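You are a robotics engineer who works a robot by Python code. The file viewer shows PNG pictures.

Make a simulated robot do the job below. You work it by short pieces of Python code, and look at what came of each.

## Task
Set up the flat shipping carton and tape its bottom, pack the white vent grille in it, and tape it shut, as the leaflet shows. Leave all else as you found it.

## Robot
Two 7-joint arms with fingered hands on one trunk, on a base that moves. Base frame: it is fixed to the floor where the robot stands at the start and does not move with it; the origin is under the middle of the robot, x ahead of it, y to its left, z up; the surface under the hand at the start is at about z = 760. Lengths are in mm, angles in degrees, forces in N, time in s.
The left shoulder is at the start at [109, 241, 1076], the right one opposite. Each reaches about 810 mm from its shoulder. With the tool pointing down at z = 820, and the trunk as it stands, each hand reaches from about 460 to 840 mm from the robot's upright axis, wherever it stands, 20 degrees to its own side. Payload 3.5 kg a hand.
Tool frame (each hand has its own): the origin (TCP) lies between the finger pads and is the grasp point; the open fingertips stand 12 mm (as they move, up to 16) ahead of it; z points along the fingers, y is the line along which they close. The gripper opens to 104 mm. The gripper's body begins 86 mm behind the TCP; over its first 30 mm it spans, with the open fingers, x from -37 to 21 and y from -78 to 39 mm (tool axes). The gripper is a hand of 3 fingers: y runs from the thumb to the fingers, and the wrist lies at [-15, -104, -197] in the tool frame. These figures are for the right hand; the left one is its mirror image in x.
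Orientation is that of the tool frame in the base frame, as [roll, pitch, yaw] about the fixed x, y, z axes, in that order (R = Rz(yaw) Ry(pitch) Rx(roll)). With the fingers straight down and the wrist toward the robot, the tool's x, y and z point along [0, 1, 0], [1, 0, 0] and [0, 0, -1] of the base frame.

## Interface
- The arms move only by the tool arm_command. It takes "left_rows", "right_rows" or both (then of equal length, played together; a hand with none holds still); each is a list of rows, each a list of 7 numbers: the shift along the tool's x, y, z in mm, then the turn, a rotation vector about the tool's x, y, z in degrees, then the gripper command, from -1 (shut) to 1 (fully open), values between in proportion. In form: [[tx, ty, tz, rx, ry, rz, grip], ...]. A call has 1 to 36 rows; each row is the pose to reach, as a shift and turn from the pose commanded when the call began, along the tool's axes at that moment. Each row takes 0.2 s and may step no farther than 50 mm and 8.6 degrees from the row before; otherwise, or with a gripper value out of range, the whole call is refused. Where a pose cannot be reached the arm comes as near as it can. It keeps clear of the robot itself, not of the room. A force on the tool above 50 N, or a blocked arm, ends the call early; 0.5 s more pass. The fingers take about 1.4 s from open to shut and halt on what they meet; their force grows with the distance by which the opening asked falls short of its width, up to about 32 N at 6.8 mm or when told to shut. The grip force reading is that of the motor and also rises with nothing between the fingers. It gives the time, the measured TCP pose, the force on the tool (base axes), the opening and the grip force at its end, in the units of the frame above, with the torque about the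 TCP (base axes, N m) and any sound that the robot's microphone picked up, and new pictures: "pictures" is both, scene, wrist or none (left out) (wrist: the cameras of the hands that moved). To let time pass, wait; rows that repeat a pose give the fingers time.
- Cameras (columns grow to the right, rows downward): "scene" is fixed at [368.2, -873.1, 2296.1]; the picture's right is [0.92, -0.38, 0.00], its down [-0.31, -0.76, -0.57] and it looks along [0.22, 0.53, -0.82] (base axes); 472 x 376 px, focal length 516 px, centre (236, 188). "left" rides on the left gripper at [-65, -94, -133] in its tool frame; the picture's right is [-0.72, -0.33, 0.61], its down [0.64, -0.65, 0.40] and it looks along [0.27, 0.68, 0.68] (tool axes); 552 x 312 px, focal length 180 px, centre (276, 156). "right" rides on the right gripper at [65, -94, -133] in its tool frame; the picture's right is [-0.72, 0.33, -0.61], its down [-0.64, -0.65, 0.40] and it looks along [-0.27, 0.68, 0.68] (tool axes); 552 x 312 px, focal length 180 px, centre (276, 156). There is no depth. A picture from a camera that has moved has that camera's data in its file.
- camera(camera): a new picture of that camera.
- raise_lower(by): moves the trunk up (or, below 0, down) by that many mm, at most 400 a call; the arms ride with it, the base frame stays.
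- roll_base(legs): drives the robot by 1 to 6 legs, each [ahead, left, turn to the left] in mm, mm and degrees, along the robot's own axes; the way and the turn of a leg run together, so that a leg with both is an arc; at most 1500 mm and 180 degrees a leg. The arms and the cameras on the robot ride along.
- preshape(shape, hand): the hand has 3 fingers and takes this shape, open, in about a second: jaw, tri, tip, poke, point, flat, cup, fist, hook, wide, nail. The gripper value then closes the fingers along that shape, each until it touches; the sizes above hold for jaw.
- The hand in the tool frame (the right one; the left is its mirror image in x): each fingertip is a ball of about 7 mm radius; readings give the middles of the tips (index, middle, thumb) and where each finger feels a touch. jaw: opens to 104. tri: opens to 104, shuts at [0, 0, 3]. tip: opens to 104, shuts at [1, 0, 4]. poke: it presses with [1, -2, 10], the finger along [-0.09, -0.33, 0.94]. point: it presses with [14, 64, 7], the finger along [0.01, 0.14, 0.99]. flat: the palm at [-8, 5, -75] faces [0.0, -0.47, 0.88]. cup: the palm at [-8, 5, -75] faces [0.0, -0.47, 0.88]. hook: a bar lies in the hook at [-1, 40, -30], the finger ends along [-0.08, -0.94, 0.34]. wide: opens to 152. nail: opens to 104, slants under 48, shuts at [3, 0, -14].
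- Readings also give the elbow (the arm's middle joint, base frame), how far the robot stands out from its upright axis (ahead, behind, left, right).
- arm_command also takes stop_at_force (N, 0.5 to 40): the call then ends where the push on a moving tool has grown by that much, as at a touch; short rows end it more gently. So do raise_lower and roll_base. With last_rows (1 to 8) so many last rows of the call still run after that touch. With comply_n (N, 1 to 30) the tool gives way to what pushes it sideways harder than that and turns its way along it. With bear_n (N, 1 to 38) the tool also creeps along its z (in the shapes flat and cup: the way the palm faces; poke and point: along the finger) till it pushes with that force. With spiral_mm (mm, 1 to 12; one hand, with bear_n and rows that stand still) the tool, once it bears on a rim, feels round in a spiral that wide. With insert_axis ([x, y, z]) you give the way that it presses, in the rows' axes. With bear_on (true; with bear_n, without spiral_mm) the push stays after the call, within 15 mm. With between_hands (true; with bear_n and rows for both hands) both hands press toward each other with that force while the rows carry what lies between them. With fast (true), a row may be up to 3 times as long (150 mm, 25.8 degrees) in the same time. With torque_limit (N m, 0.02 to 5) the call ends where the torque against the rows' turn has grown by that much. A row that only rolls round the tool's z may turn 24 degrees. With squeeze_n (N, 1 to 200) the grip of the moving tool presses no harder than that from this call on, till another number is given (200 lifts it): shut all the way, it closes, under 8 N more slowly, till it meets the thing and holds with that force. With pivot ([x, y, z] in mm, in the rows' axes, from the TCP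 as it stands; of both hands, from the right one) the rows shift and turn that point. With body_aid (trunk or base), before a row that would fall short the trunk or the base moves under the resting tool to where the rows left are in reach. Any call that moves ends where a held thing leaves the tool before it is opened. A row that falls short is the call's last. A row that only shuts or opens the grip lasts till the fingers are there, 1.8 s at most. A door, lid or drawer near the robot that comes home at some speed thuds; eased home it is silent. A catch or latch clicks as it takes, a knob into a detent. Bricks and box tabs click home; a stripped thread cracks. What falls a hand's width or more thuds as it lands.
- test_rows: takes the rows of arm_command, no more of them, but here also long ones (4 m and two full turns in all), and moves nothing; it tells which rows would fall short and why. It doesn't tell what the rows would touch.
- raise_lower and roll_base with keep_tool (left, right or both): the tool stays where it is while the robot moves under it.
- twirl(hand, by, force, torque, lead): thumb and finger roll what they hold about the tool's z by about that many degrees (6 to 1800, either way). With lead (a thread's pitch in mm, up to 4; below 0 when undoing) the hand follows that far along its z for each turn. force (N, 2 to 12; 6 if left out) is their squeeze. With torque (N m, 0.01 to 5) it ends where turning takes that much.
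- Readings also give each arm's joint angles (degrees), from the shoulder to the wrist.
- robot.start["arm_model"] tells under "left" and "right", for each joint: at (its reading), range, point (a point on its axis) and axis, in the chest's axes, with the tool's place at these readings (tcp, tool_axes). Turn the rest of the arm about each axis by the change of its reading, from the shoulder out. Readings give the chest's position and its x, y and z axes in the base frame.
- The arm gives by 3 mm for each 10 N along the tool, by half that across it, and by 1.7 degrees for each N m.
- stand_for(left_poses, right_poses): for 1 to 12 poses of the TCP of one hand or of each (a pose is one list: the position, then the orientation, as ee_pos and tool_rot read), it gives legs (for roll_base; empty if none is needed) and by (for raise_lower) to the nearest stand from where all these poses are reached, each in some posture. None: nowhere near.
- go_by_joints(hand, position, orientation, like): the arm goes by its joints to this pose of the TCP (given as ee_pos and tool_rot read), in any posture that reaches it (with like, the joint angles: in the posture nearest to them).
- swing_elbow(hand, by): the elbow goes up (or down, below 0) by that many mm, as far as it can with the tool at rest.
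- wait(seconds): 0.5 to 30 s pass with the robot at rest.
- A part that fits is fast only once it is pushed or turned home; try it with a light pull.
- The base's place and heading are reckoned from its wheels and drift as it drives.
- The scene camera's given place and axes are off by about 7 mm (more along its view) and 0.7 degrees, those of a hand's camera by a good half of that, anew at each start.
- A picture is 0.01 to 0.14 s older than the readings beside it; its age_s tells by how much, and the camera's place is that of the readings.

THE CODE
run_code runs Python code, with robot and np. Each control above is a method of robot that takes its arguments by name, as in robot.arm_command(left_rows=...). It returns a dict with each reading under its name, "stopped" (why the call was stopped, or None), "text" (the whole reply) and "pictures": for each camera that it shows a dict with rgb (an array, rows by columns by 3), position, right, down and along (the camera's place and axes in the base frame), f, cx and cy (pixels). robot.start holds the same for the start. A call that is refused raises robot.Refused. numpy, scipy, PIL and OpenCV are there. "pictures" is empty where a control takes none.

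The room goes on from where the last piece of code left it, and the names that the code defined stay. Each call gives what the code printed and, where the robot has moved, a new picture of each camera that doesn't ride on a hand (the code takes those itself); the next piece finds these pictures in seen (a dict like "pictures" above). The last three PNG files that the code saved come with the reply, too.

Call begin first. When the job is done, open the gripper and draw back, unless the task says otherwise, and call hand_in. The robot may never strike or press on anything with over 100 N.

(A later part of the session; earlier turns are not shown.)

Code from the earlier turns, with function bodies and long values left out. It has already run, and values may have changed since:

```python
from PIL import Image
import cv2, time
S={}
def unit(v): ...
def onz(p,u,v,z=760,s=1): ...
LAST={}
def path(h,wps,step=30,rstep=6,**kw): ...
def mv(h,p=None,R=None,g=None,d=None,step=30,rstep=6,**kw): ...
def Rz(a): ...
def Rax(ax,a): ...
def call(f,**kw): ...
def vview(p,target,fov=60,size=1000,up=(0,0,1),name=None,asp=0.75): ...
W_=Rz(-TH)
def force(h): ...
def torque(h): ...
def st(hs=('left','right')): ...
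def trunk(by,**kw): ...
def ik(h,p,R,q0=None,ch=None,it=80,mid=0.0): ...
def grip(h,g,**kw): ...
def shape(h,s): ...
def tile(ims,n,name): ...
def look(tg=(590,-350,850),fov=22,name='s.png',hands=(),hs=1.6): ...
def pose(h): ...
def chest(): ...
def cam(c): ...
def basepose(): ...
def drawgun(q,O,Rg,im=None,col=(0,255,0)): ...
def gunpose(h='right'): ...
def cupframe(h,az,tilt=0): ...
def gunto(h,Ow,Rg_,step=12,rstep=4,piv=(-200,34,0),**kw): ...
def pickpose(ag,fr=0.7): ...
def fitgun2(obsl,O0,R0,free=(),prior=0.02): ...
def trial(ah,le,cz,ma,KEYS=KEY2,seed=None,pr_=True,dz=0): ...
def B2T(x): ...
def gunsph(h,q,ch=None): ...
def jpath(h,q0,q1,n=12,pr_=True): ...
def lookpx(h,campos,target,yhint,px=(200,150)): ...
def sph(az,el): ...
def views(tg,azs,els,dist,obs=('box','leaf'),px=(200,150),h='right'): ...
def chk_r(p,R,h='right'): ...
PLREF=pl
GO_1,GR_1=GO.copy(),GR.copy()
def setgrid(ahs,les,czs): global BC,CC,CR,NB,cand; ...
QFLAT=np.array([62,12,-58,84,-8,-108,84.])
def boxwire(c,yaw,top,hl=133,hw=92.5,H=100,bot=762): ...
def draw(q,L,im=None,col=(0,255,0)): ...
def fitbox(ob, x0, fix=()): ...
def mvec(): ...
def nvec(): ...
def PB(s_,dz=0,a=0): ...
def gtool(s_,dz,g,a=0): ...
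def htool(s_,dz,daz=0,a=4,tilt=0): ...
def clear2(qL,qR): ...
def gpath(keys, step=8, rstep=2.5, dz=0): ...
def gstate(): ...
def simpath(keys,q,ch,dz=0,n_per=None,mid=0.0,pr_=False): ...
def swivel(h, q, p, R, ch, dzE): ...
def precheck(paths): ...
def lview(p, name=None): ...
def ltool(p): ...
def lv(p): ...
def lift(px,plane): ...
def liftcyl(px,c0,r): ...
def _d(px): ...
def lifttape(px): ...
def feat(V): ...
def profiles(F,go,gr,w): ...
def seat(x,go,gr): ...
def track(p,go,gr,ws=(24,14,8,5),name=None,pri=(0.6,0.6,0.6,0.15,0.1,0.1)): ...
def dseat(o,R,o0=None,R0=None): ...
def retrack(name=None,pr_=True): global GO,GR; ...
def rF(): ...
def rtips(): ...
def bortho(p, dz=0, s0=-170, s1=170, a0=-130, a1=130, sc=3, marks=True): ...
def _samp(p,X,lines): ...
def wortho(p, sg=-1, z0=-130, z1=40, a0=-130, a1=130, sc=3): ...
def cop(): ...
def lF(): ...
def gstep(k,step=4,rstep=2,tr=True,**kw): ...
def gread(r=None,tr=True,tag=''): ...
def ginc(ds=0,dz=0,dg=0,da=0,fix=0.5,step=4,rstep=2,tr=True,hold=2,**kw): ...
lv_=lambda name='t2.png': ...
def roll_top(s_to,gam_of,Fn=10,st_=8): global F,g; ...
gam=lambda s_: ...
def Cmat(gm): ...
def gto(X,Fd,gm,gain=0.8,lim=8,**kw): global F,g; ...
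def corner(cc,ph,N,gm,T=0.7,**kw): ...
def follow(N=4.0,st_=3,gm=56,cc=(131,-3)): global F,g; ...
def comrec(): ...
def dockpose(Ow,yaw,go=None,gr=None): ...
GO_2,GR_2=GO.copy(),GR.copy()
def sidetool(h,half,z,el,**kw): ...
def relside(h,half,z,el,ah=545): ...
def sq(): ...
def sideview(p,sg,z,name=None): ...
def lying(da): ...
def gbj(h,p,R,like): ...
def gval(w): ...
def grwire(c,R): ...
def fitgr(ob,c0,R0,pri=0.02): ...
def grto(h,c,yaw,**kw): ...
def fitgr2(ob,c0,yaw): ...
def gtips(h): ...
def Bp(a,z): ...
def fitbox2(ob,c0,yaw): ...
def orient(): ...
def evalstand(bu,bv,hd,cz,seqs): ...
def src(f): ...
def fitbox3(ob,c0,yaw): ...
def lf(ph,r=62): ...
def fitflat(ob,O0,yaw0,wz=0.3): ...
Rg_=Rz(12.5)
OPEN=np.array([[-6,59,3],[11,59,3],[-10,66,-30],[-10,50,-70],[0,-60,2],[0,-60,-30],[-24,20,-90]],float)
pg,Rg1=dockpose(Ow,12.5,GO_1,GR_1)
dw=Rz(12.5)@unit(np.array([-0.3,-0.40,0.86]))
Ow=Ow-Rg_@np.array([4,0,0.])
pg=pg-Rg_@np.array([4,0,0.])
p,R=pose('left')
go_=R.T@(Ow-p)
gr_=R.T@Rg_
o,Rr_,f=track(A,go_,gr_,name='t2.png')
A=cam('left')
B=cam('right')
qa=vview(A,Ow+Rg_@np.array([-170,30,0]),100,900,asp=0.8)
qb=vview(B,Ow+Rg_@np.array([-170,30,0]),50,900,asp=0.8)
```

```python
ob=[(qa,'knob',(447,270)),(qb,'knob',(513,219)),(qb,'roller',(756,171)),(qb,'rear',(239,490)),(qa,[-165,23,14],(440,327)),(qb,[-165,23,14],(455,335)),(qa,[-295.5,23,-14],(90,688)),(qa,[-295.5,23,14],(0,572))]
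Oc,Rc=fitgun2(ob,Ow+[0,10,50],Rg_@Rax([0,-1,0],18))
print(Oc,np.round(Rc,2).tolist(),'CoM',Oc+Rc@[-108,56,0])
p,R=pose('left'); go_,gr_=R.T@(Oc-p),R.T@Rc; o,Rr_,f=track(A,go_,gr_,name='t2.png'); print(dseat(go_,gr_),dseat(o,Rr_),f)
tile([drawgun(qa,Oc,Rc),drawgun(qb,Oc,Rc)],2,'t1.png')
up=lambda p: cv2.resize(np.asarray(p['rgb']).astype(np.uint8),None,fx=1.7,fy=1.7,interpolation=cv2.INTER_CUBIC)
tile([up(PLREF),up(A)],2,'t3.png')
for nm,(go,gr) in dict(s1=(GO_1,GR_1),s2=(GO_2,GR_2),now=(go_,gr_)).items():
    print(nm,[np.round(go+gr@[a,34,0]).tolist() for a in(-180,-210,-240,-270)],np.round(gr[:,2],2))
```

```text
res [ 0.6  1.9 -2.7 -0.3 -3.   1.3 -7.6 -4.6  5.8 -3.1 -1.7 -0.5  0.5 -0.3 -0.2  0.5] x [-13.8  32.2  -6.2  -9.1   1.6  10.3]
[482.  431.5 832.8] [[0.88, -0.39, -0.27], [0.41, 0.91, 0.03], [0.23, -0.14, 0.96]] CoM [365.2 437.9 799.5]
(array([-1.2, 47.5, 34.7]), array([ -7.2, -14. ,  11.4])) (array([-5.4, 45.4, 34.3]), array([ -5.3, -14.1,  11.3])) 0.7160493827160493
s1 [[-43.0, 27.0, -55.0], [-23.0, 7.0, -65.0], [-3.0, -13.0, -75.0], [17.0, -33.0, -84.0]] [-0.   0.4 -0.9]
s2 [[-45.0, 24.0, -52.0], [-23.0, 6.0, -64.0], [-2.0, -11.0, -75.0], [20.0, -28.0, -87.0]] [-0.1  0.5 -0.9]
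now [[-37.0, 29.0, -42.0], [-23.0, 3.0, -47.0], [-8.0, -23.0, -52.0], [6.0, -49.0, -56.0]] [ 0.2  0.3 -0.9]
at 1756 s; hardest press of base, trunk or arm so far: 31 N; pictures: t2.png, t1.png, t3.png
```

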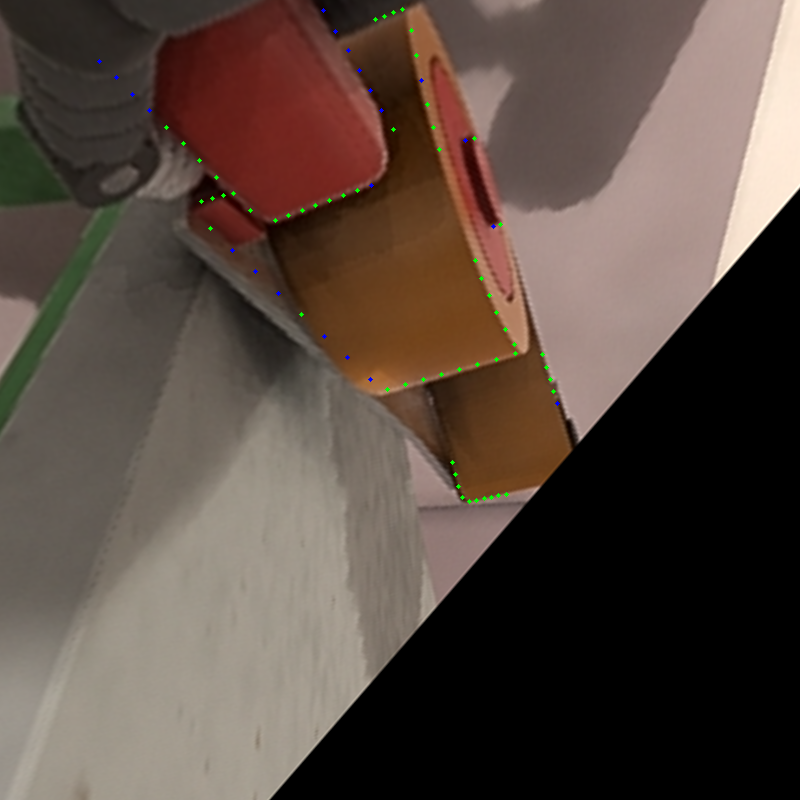

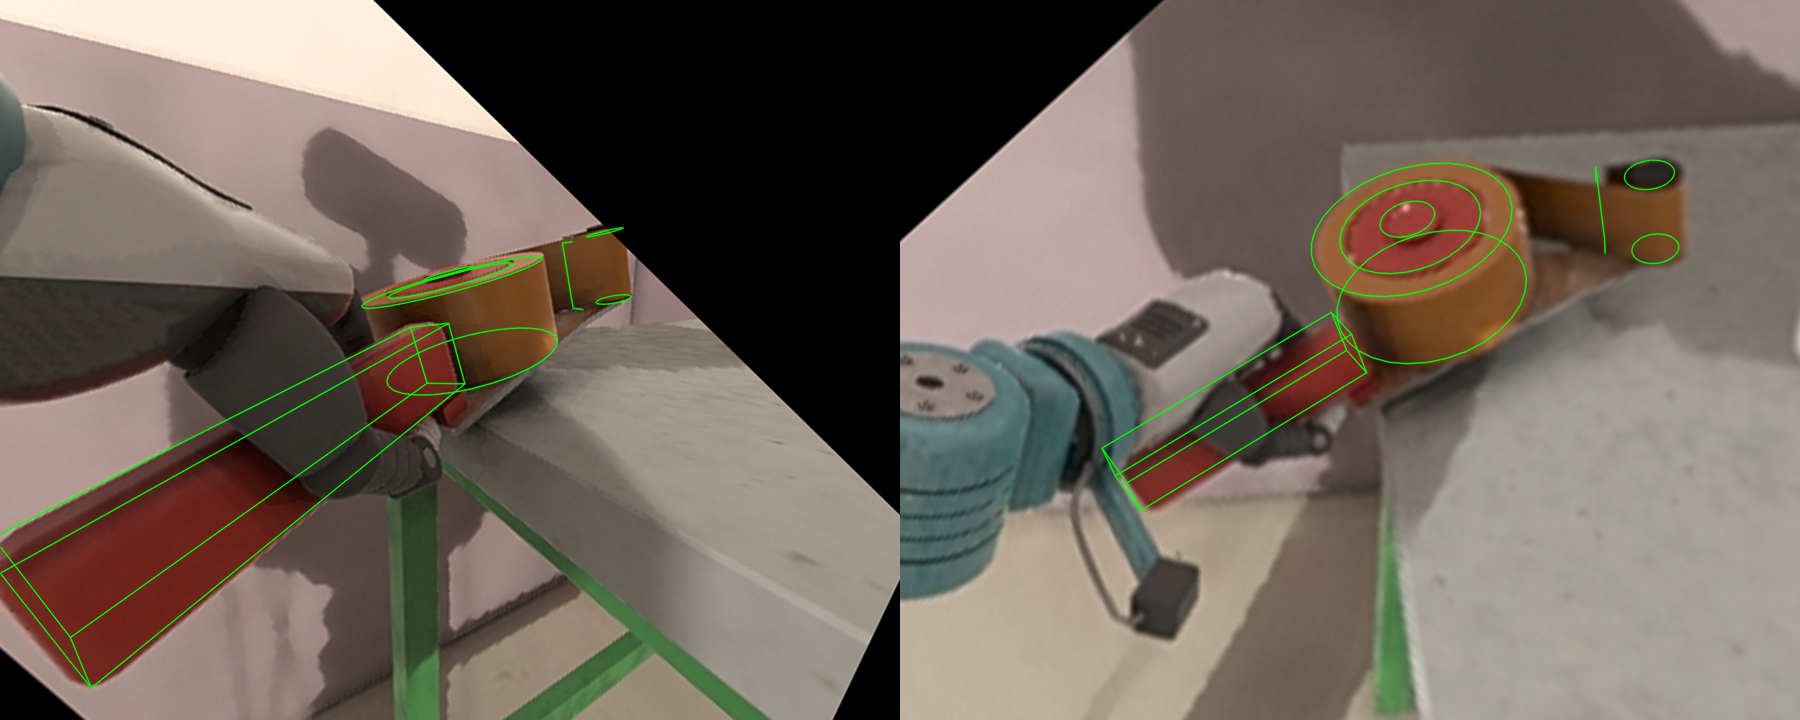

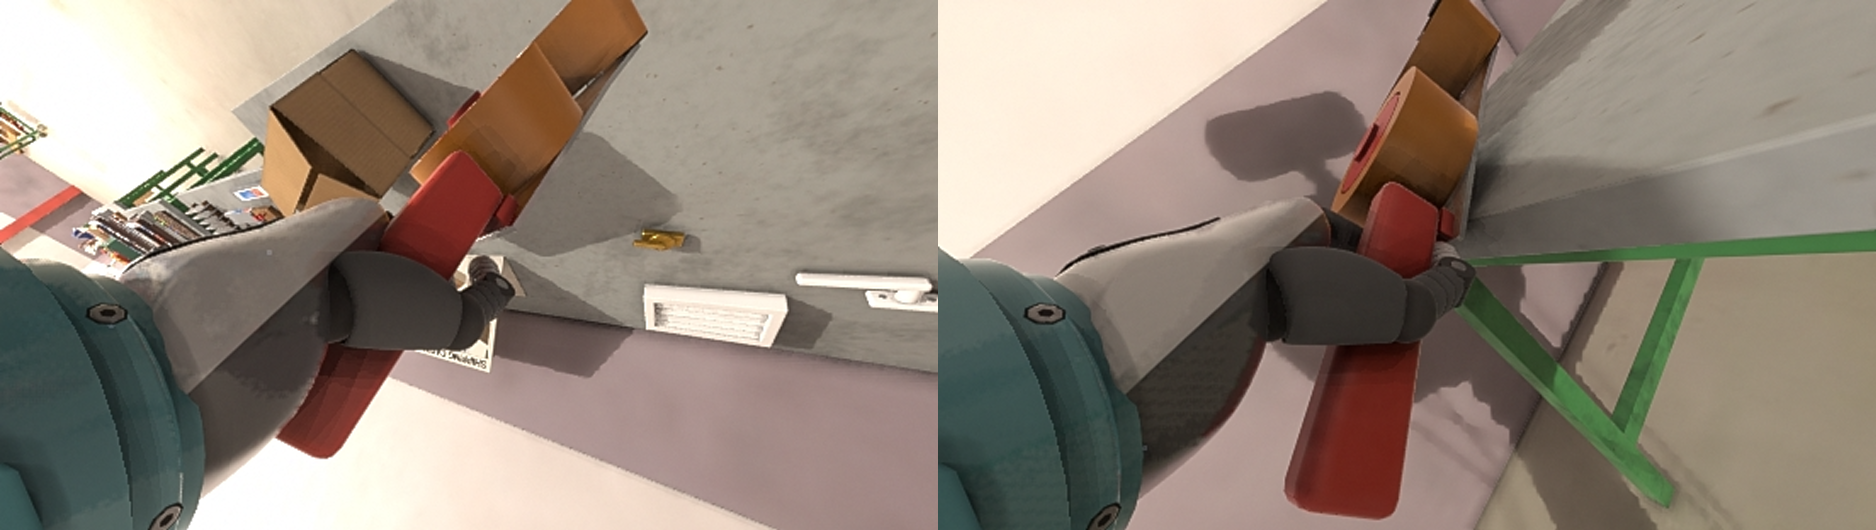

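```python
GO,GR=o,Rr_
FIST=np.array([[-41,9,-21],[-30,-10,-30],[-15,-35,-40],[-6,35,-40],[-6,20,-18],[11,35,-40],[11,20,-18],[-10,35,-75],[-25,20,-85]],float)
O,Rg=gunpose('left'); print(O,np.round(Rg,2).tolist(),'low corner',[np.round(O+Rg@np.array(k)).tolist() for k in([-181,75,-27],[-181,20,-27],[-150,100,-27],[-150,20,-27])])
p,R=pose('left'); print('now',np.round(p+FIST@R.T).tolist())
for yw in (20,12,5):
    Of=np.array([498,425-(20-yw)*3,790.]); p,R=dockpose(Of,yw)
    print(yw,'CoM',np.round(Of+Rz(yw)@[-108,56,0]),'fist u',np.round((p+FIST@R.T)[:,0].max()),'open u',np.round((p+OPEN@R.T)[:,0].max()),np.round(ik('left',p,R)[0]))
    Ow_,Rg__=Ow,Rg_; Ow,Rg_=Of,Rz(yw); p,R=pickpose(-228); Ow,Rg_=Ow_,Rg__
    print('   pk fist u',np.round((p+FIST@R.T)[:,0].max()),'open u',np.round((p+OPEN@R.T)[:,0].max()),np.round(ik('left',p,R)[0]))
```

```text
[478.3 428.6 832.4] [[0.88, -0.39, -0.26], [0.41, 0.91, 0.0], [0.24, -0.11, 0.96]] low corner [[297.0, 423.0, 755.0], [318.0, 373.0, 761.0], [314.0, 459.0, 759.0], [345.0, 386.0, 768.0]]
now [[309.0, 379.0, 758.0], [288.0, 368.0, 758.0], [260.0, 355.0, 756.0], [289.0, 412.0, 786.0], [287.0, 408.0, 760.0], [275.0, 421.0, 786.0], [273.0, 418.0, 760.0], [283.0, 397.0, 818.0], [285.0, 374.0, 821.0]]
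20 CoM [377. 441. 790.] fist u 312.0 open u 326.0 [ 48.  28. -61.  68.  -8. -65.  75.]
   pk fist u 312.0 open u 294.0 [ 48.  11. -53.  49. -20. -79. 101.]
12 CoM [381. 433. 790.] fist u 309.0 open u 331.0 [ 48.  32. -63.  71.  -5. -57.  72.]
   pk fist u 309.0 open u 295.0 [ 45.  17. -55.  58. -19. -75.  98.]
5 CoM [386. 426. 790.] fist u 309.0 open u 337.0 [ 49.  35. -65.  70.  -3. -49.  69.]
   pk fist u 310.0 open u 303.0 [ 44.  22. -56.  62. -18. -69.  95.]
at 1756 s; hardest press of base, trunk or arm so far: 31 N; pictures: none, as the robot has not moved
```

```python
Of=np.array([494,425,791.])
gunto('left',Of,Rz(20),step=3,rstep=1.5,piv=(-150,50,-27),quiet=True,stop_at_force=6)
call('wait',seconds=0.6); print(W_@np.array(S['left_mean force']),torque('left'),S['left_fingertips'],S['left_touch'])
retrack('t2.png'); O,Rg=gunpose('left'); print(O,np.round(Rg,2).tolist())
A=cam('left');B=cam('right')
qa=vview(A,O+Rg@np.array([-170,30,0]),100,900,asp=0.8); qb=vview(B,O+Rg@np.array([-170,30,0]),50,900,asp=0.8)
tile([drawgun(qa,O,Rg),drawgun(qb,O,Rg)],2,'t1.png')
```

```text
[-0.5 -1.6  3.6] [-0.1 -0.1 -0.1] [[-2.6, -5.6, -37.7], [9.7, -6.8, -56.6], [-39.9, 9.4, -20.2]] [[-3.8, -14.1, -38.7], None, [-13.8, -25.5, -68.9]]
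   seat [-5.2 47.6 32.1] [ -5.3 -13.6  11.9] 0.67
[494.7 422.2 791.1] [[0.94, -0.34, 0.01], [0.34, 0.94, 0.0], [-0.01, 0.0, 1.0]]
at 1760 s; hardest press of base, trunk or arm so far: 31 N; pictures: scene, t2.png, t1.png
```

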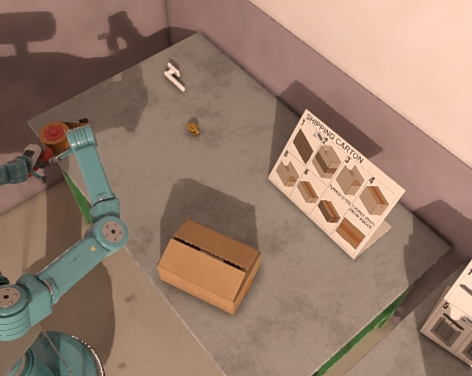

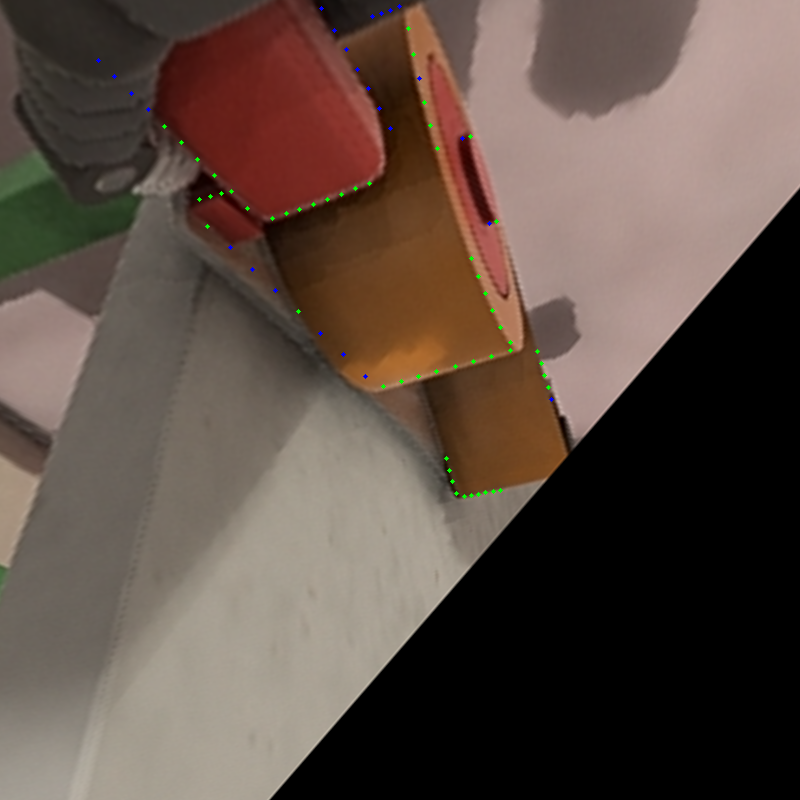

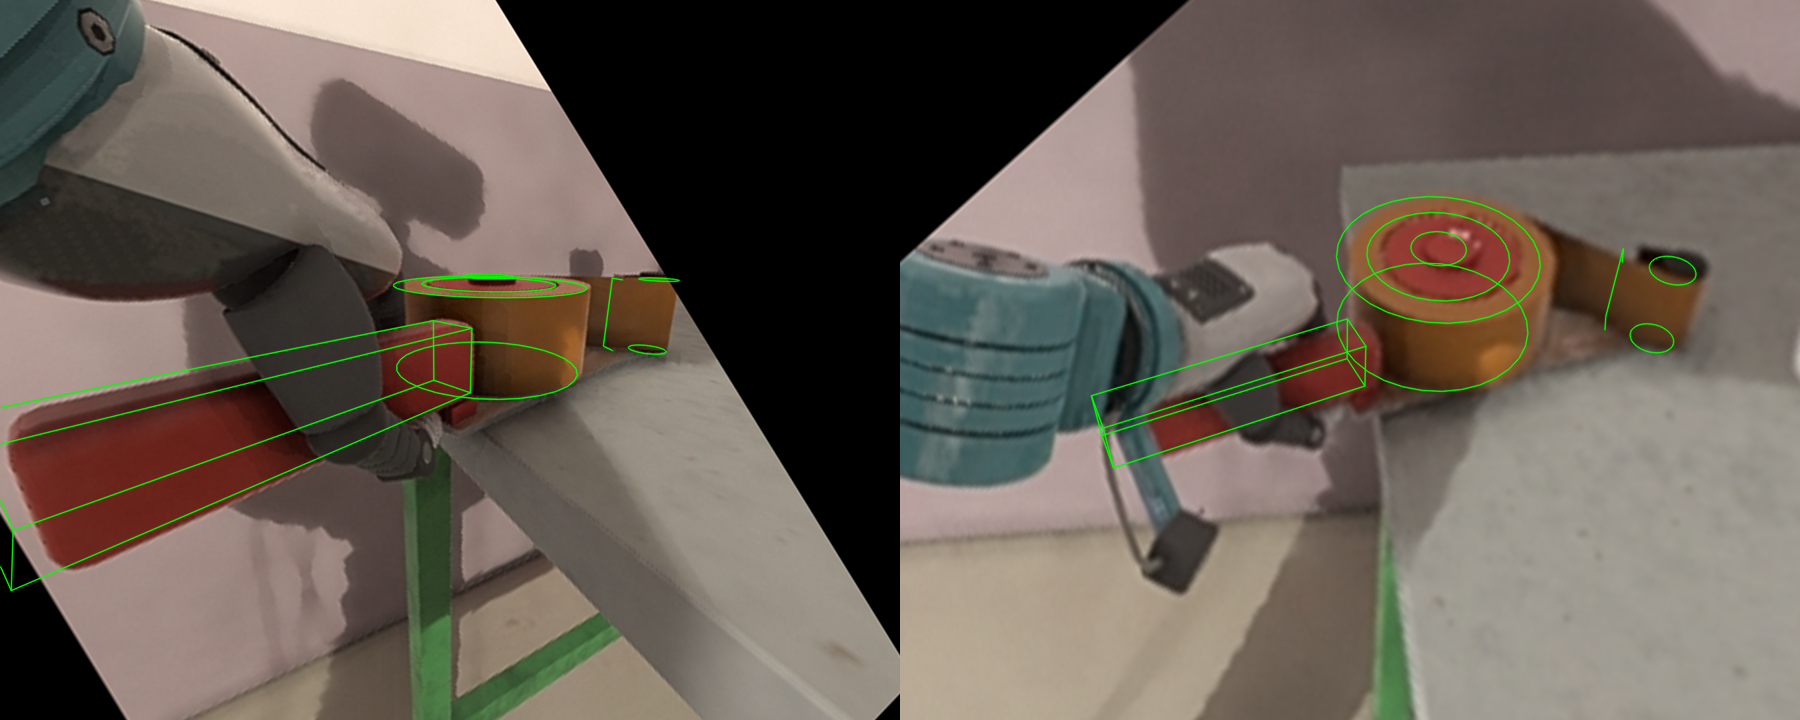

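```python
mv('left',d=[0,0,1.5],quiet=True); call('wait',seconds=0.6); print(W_@np.array(S['left_mean force']))
shape('left','jaw'); st(['left']); print(S['left_fingertips'],S.get('left_touch'))
dw=Rz(20)@unit(np.array([-0.3,-0.35,0.88]))
for L_ in (6,10,25,25):
    mv('left',d=dw*L_,step=4,quiet=True,stop_at_force=3); print(L_,np.round(force('left'),1),LAST['r']['stopped'])
    if LAST['r']['stopped']: break
A=cam('left');B=cam('right')
qa=vview(A,O+Rg@np.array([-150,30,0]),80,900,asp=0.8); qb=vview(B,O+Rg@np.array([-150,30,0]),50,900,asp=0.8)
tile([qa['rgb'],qb['rgb']],2,'t1.png')
```

```text
[ 0.7 -2.   2.9]
  left p [272.  414.2 750.9] z [0.04, 0.34, -0.94] y [0.67, 0.69, 0.28] F [ 0.5 -0.4 -0.4] T [-0.03, 0.02, 0.03] w 94.7 gf 0.0 j [ 47  28 -60  70  -8 -65  75]
[[-7.0, 52.7, 4.1], [11.5, 54.7, 4.6], [-6.1, -53.4, 4.1]] [[-3.5, -13.5, -38.5], None, [-13.8, -24.8, -68.1]]
6 [-0.3  0.1 -0.6] None
10 [-0.4 -0.4 -0.6] None
25 [-0.5  1.4 -0.4] None
25 [-0.4 -0.5  0.1] None
at 1768 s; hardest press of base, trunk or arm so far: 31 N; pictures: scene, t1.png
```

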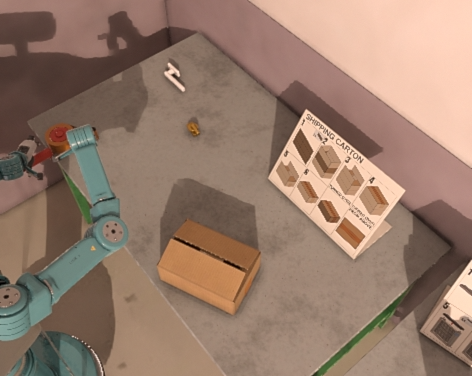

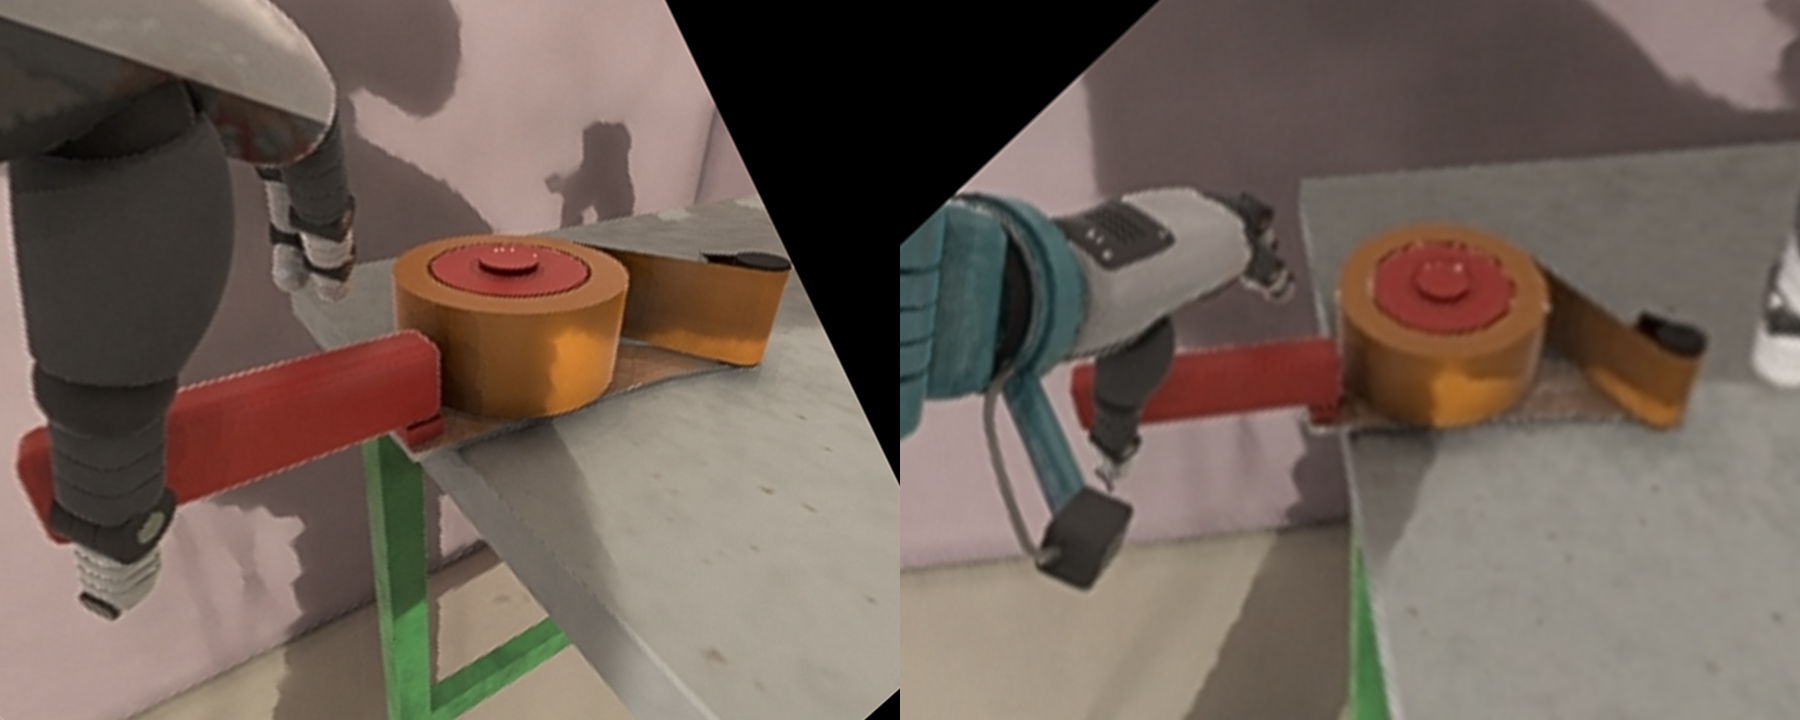

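```python
ob=[(qa,'knob',(509,259)),(qa,'roller',(762,261)),(qb,'knob',(543,279)),(qb,'roller',(777,339)),(qb,'rear',(179,398)),(qa,[-165,23,14],(440,345))]
On,yn=fitflat(ob,np.array([500,390,789.]),5); print(On,yn)
print([np.round(onz(qa,x,y,762),1) for x,y in((465,455),(700,700))],[np.round(onz(qb,x,y,762),1) for x,y in((401,181),(452,440),(500,700))])
Ow=np.array([On[0],On[1],789.]); Rg_=Rz(yn)
pk,Rk=pickpose(-228); print(pk,'open u',np.round((pk+OPEN@Rk.T)[:,0].max()),'fist u',np.round((pk+FIST@Rk.T)[:,0].max()),'CoM',Ow+Rg_@[-108,56,0])
mv('left',pk-Rk[:,2]*85,Rk,step=8,rstep=3,quiet=True,stop_at_force=3)
A=cam('left');B=cam('right')
qa=vview(A,Ow+Rg_@np.array([-170,30,0]),90,900,asp=0.8); qb=vview(B,Ow+Rg_@np.array([-170,30,0]),50,900,asp=0.8)
tile([drawgun(qa,Ow,Rg_),drawgun(qb,Ow,Rg_)],2,'t1.png')
```

```text
[ 1.1 -0.2 -0.5  2.2 -1.5 -2.1  0.4 -0.6 -2.4 -2.9  3.6  2.6  0.1] [  1.6 -18.4  -3.4   0.4]
[501.6 371.6 789.4] 1.5871550520148046
[array([336.5, 376. , 762. ]), array([336.2, 267. , 762. ])] [array([338.1, 612. , 762. ]), array([340.8, 372. , 762. ]), array([341.1, 230.3, 762. ])]
[277.9 418.3 730.1] open u 311.0 fist u 315.0 CoM [392.1 424.5 789. ]
at 1772 s; hardest press of base, trunk or arm so far: 31 N; pictures: scene, t1.png
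```

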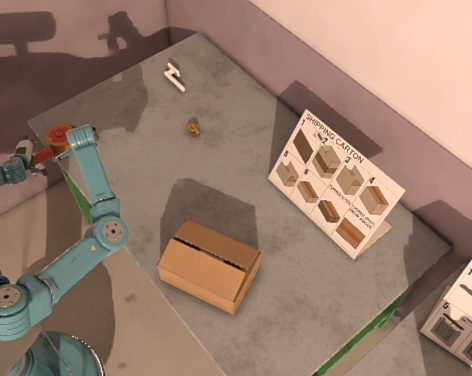

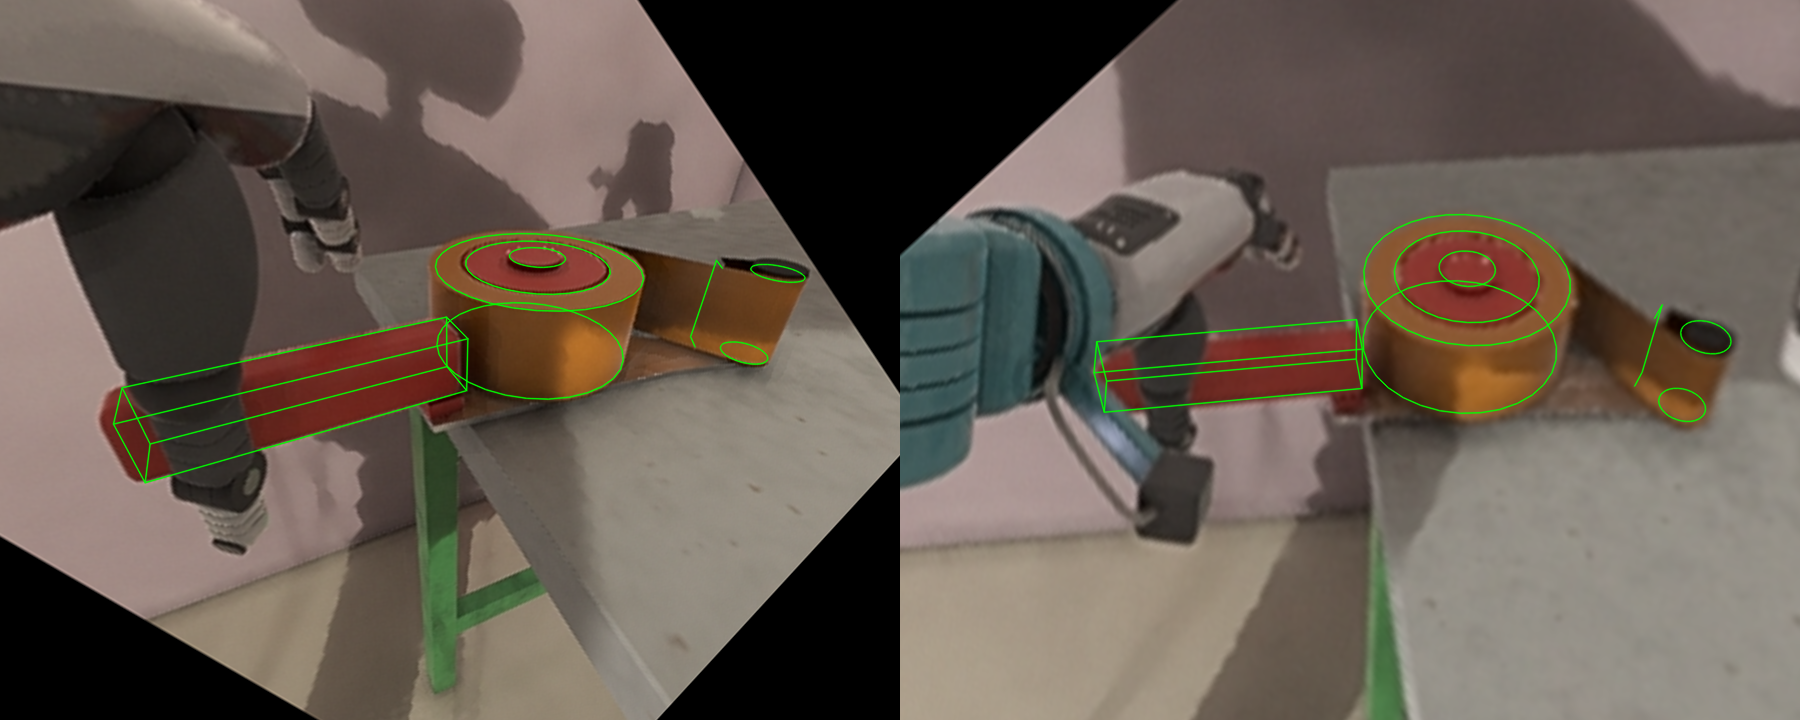

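```python
mv('left',pk-Rk[:,2]*25,Rk,g=0.3,step=5,quiet=True,stop_at_force=3); print(force('left'),LAST['r']['stopped'])
for d_ in (-10,-4,0,3,6,9,12):
    mv('left',pk+Rk[:,2]*d_,Rk,step=2,quiet=True,stop_at_force=3); call('wait',seconds=0.6); F=W_@np.array(S['left_mean force']); print(d_,np.round(F,1),np.round(torque('left'),2).tolist(),LAST['r'].get('left_touch'))
    if F[2]>1.3: break
A=cam('left');B=cam('right')
p,R=pose('left'); print((p-pk)@Rk); go_=R.T@(Ow-p); gr_=R.T@Rg_; print([np.round(go_+gr_@[a,34,0]).tolist() for a in(-180,-210,-240,-270)])
qa=vview(A,Ow+Rg_@np.array([-190,30,0]),100,900,asp=0.8); qb=vview(B,Ow+Rg_@np.array([-170,30,0]),50,900,asp=0.8)
tile([drawgun(qa,Ow,Rg_),drawgun(qb,Ow,Rg_)],2,'t1.png')
```

```text
[ 0.1 -0.2 -0.2] None
-10 [ 0.1 -0.3 -0.1] [0.0, 0.01, 0.01] None
-4 [-0.1  0.3  0.5] [-0.02, -0.01, -0.02] None
   >> stopped in row 2 (left hand): the force on the tool changed by as much as was asked; the commanded pose now lies on the row's line, as far along as the tool got
0 [ 0.1 -0.   2.1] [0.02, -0.01, 0.01] None
[-0.7  1.6 -2.5]
[[-44.0, 24.0, -52.0], [-18.0, 10.0, -57.0], [8.0, -4.0, -61.0], [34.0, -18.0, -66.0]]
at 1782 s; hardest press of base, trunk or arm so far: 31 N; pictures: scene, t1.png
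```

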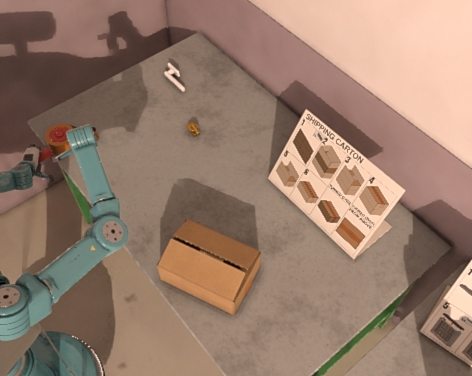

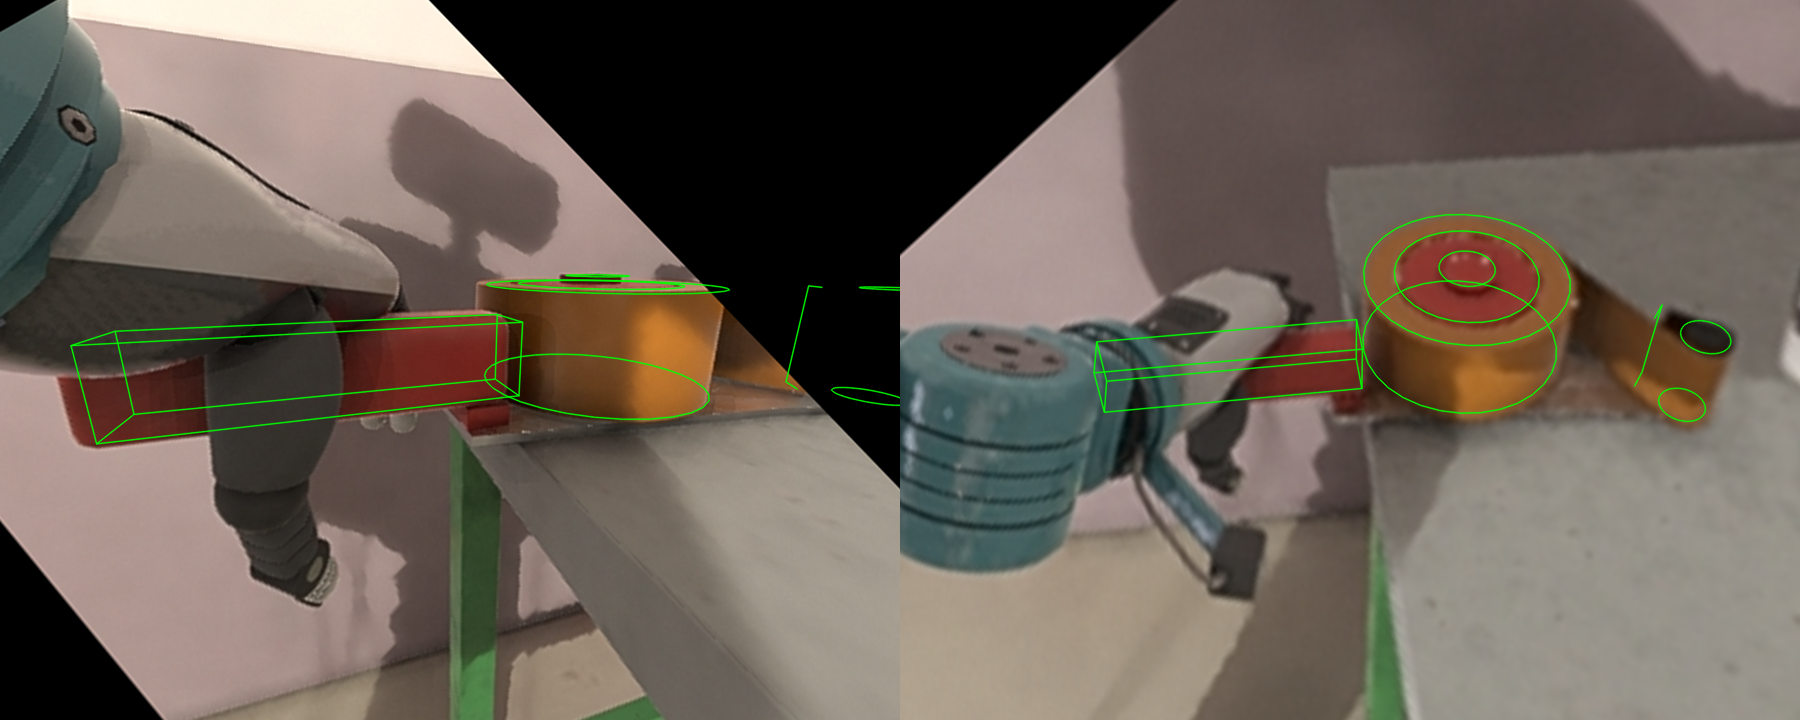

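```python
grip('left',-0.6); print(force('left'),S['left_fingertips']); grip('left',-1); print(force('left'),S['left_fingertips'],LAST['r'].get('left_touch'))
A0=cam('left')
shape('left','fist'); print(LAST['r']['stopped'],force('left')); call('wait',seconds=1.5); st(['left']); print(S['left_fingertips'],LAST['r'].get('left_touch'))
A=cam('left');B=cam('right')
o,Rr_,f=track(A,GO_1,GR_1,name='t2.png'); print(dseat(o,Rr_),f)
qb=vview(B,Ow+Rg_@np.array([-170,30,0]),50,900,asp=0.8,name='t1.png'); tile([up(PLREF),up(A)],2,'t3.png')
```

```text
[-0.2  0.4  1.9] [[-6.7, 16.1, 3.8], [11.4, 16.9, 4.7], [0.1, -15.1, 2.0]]
[-0.2  0.7  2.8] [[-6.1, 11.4, 3.0], [10.9, 5.7, 4.3], [0.4, -15.2, 3.3]] [[-14.0, 20.6, -70.6], None, None]
None [1.1 1.9 1.7]
  left p [277.7 418.  733. ] z [0.17, 0.33, -0.93] y [0.43, 0.82, 0.37] F [1.3 0.9 3.3] T [0.16, -0.81, 0.04] w 0.0 gf 0.1 j [ 45  23 -58  62 -18 -65  95]
[[-4.8, -8.7, -47.7], [9.9, -7.1, -48.1], [-24.9, 13.4, -19.2]] [[-4.9, -7.2, -48.8], [7.2, -12.1, -49.7], [-10.8, -22.0, -56.3]]
(array([-5.2, -8.7,  5.4]), array([-0.4, -1.5, -2.9])) 0.8271604938271605
at 1788 s; hardest press of base, trunk or arm so far: 31 N; pictures: scene, t2.png, t1.png, t3.png
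```

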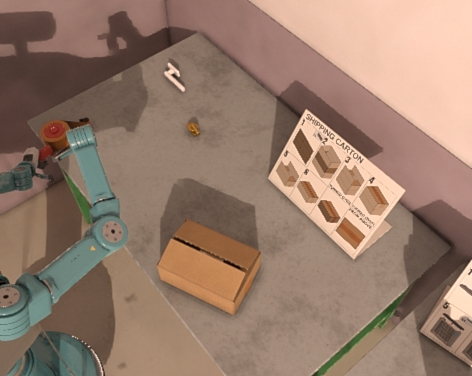

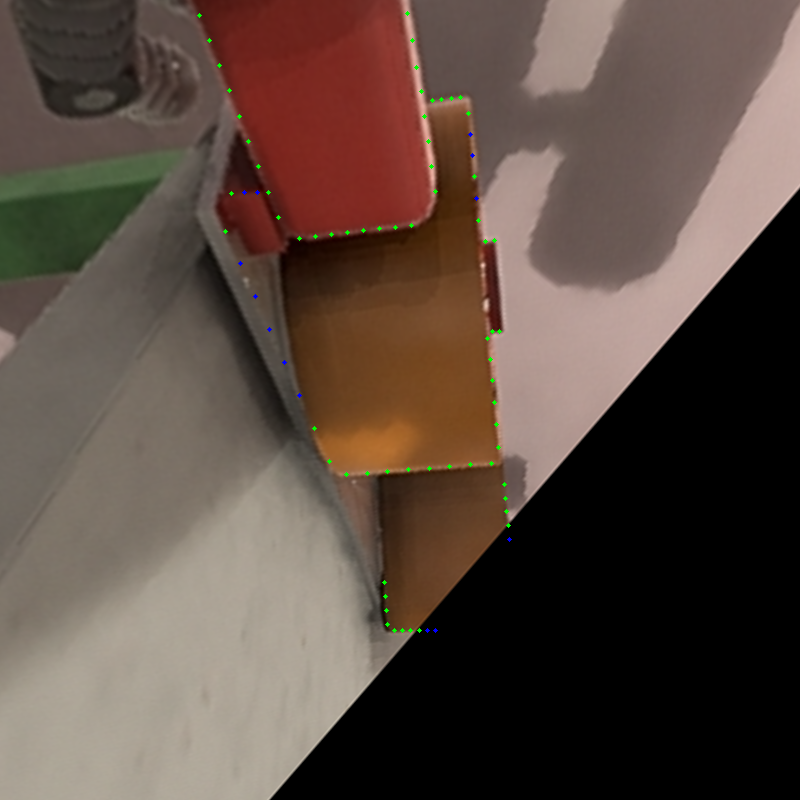

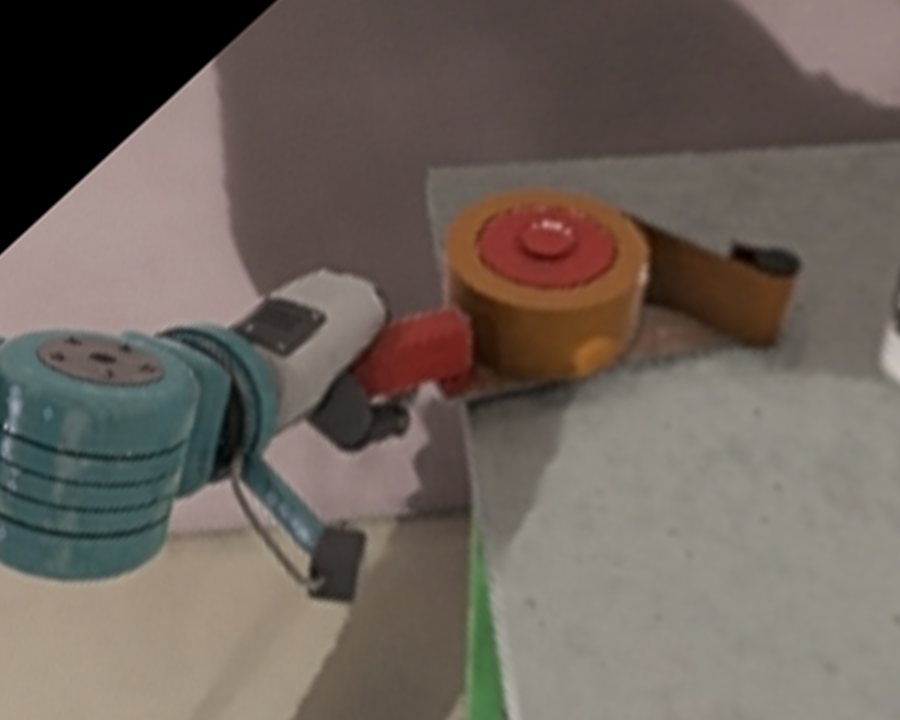

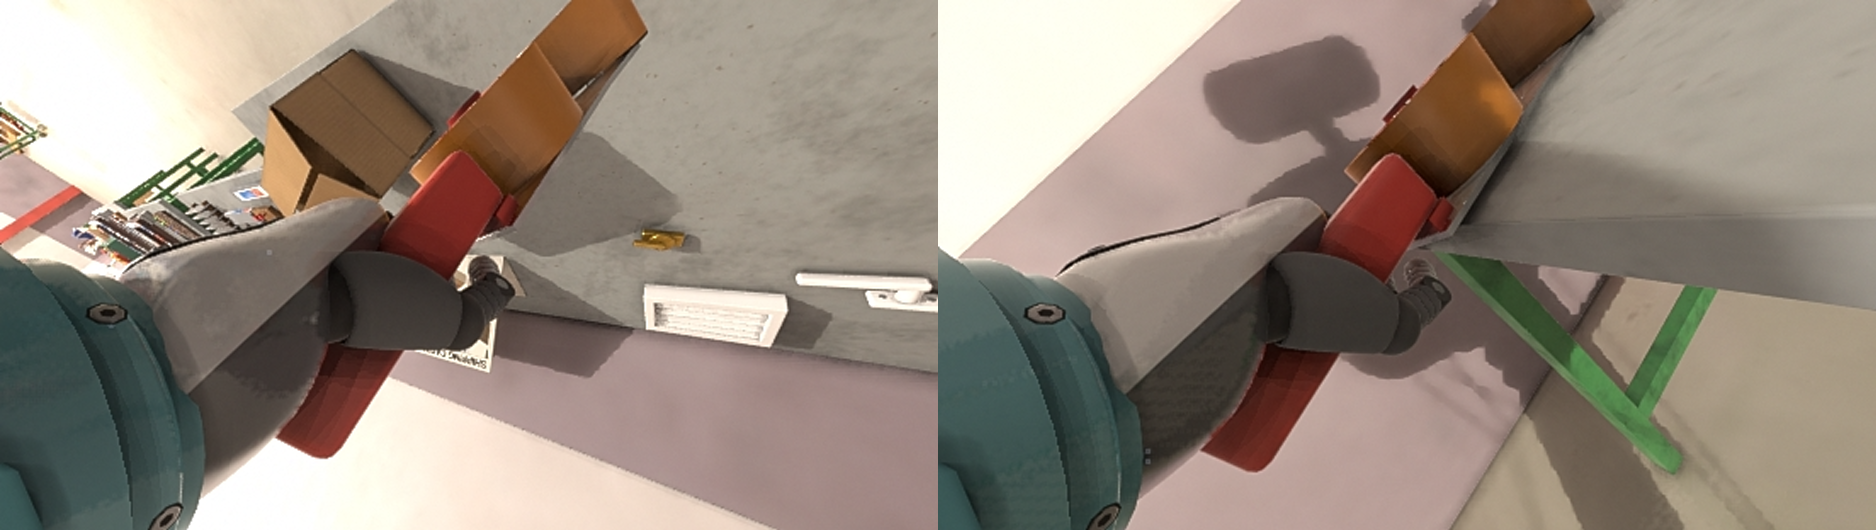

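```python
GO,GR=o,Rr_; HASGUN=False
mv('left',d=[0,0,30],step=3,quiet=True); call('wait',seconds=1); st(['left']); retrack()
mv('left',d=[0,0,90],step=8,quiet=True); call('wait',seconds=2); st(['left']); retrack('t2.png'); print(S['left_fingertips'],LAST['r'].get('left_touch'))
O,Rg=gunpose('left'); print(O,np.round(Rg,2).tolist())
HASGUN=True
B=cam('right'); q=vview(B,O+Rg@np.array([-40,20,0]),40,900,asp=0.8); Image.fromarray(drawgun(q,O,Rg)).save('t1.png')
```

```text
left p [277.2 419.6 760.5] z [0.13, 0.32, -0.94] y [0.44, 0.83, 0.35] F [ 0.2  0.1 -4.2] T [-0.11, 0.37, 0.0] w 0.0 gf 0.1 j [ 46  26 -56  68 -14 -70  89]
   seat [-4.1 -2.7 -7.3] [ 0.1  1.8 -1.3] 0.93
  left p [276.9 417.4 849. ] z [0.13, 0.32, -0.94] y [0.44, 0.83, 0.35] F [ 0.2 -0.4 -4.2] T [-0.16, 0.4, 0.0] w 0.0 gf 0.1 j [ 49  31 -52  85  -7 -82  80]
   seat [-3.7 -3.4 -7.5] [ 0.1  1.8 -1.5] 0.98
[[-5.0, -9.7, -47.7], [9.7, -7.9, -48.3], [-26.1, 13.2, -18.4]] [[-5.0, -8.8, -50.3], [7.0, -10.6, -51.8], [-10.7, -22.5, -58.3]]
[496.4 428.3 885. ] [[0.94, -0.33, 0.11], [0.32, 0.94, 0.06], [-0.13, -0.02, 0.99]]
at 1796 s; hardest press of base, trunk or arm so far: 31 N; pictures: scene, t2.png, t1.png
```

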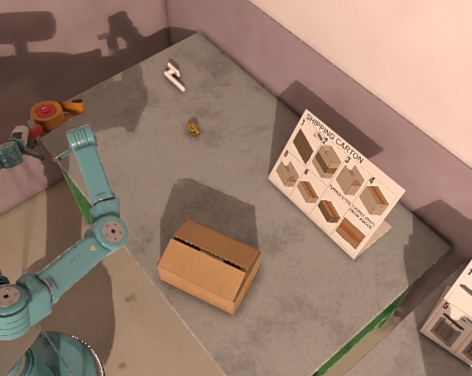

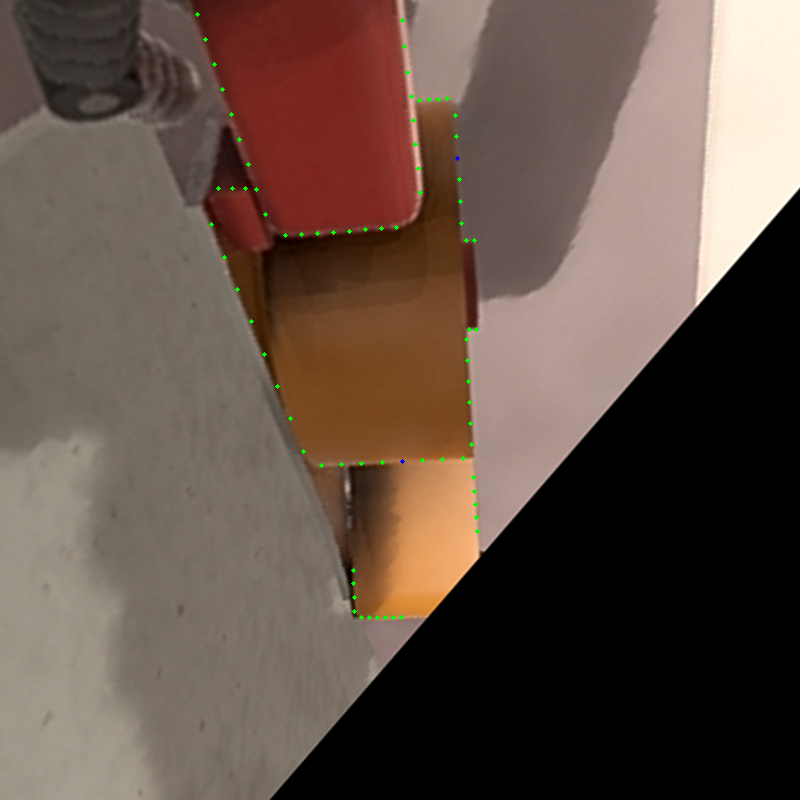

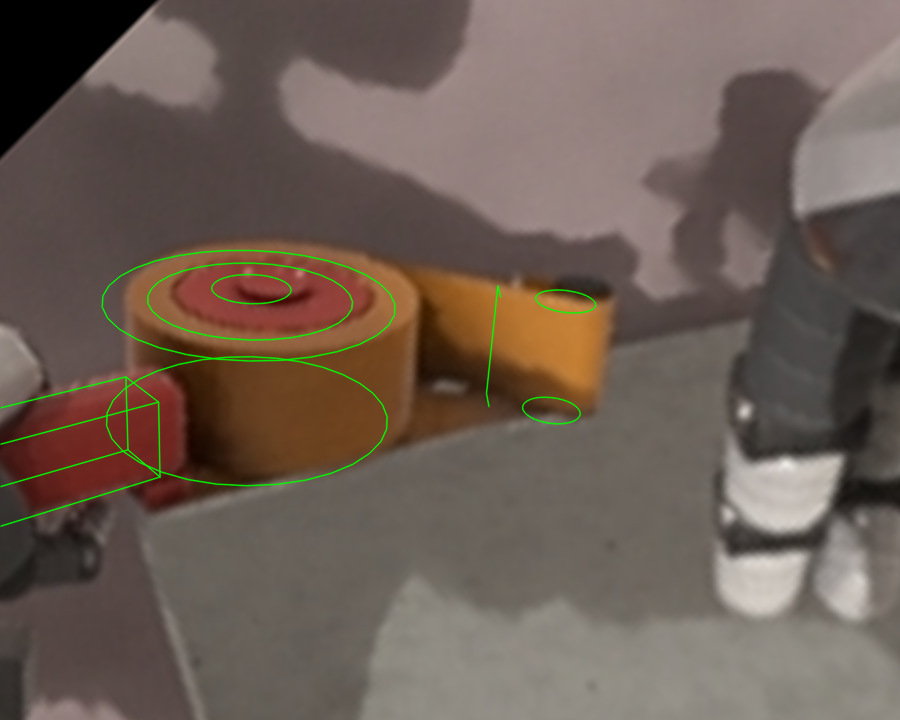

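```python
b=basepose(); Rt,c=cupframe('right',b[2]+10); mv('right',B2T([450,-260,1100]),Rt,step=25,quiet=True)
shape('right','cup')
trunk(1400-chest()[0][2])
JP=jpath('left',np.array(S['left_joint angles'],float),QFLAT,4)
path('left',JP[1:],step=15,rstep=4); retrack(); O,Rg=gunpose('left'); b=basepose(); print('roller rel base',Rz(-b[2])@(O-np.r_[b[:2],0]))
st()
```

```text
chest [-159.6 -119.  1401.1] [-494.0, 260.0]
0.0 [ 279.  420. 1049.] roller [ 498.  430. 1087.] other 487 own 53 trunk 478 zmin 1040
0.25 [ 307.  380. 1097.] roller [ 523.  396. 1146.] other 429 own 53 trunk 464 zmin 1092
0.5 [ 321.  341. 1139.] roller [ 535.  363. 1197.] other 376 own 53 trunk 444 zmin 1138
0.75 [ 324.  306. 1175.] roller [ 535.  335. 1238.] other 331 own 52 trunk 421 zmin 1177
1.0 [ 316.  278. 1206.] roller [ 525.  314. 1272.] other 297 own 45 trunk 394 zmin 1210
  left p [ 313.3  278.6 1206.6] z [0.22, 0.35, -0.91] y [0.29, 0.87, 0.4] F [ 0.7  0.2 -4.3] T [-0.15, 0.36, 0.03] w 0.0 gf 0.0 j [  50    2  -38   85  -29 -103   67]
   seat [-4.3 -4.3 -9.7] [-0.   2.4 -1.6] 0.94
roller rel base [ 807.8  124.3 1270.6]
  left p [ 313.3  278.6 1206.6] z [0.22, 0.35, -0.91] y [0.29, 0.87, 0.4] F [ 0.7  0.2 -4.3] T [-0.15, 0.36, 0.03] w 0.0 gf 0.0 j [  50    2  -38   85  -29 -103   67]
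  right p [ 349.6 -183.7 1297.8] z [0.17, -0.03, -0.98] y [0.31, 0.95, 0.02] F [-1.2 -0.5 -0.7] T [-0.02, -0.01, -0.01] w 58.6 gf 0.1 j [ 60  57 -31 115  79 -88  -5]
at 1807 s; hardest press of base, trunk or arm so far: 31 N; pictures: scene
```

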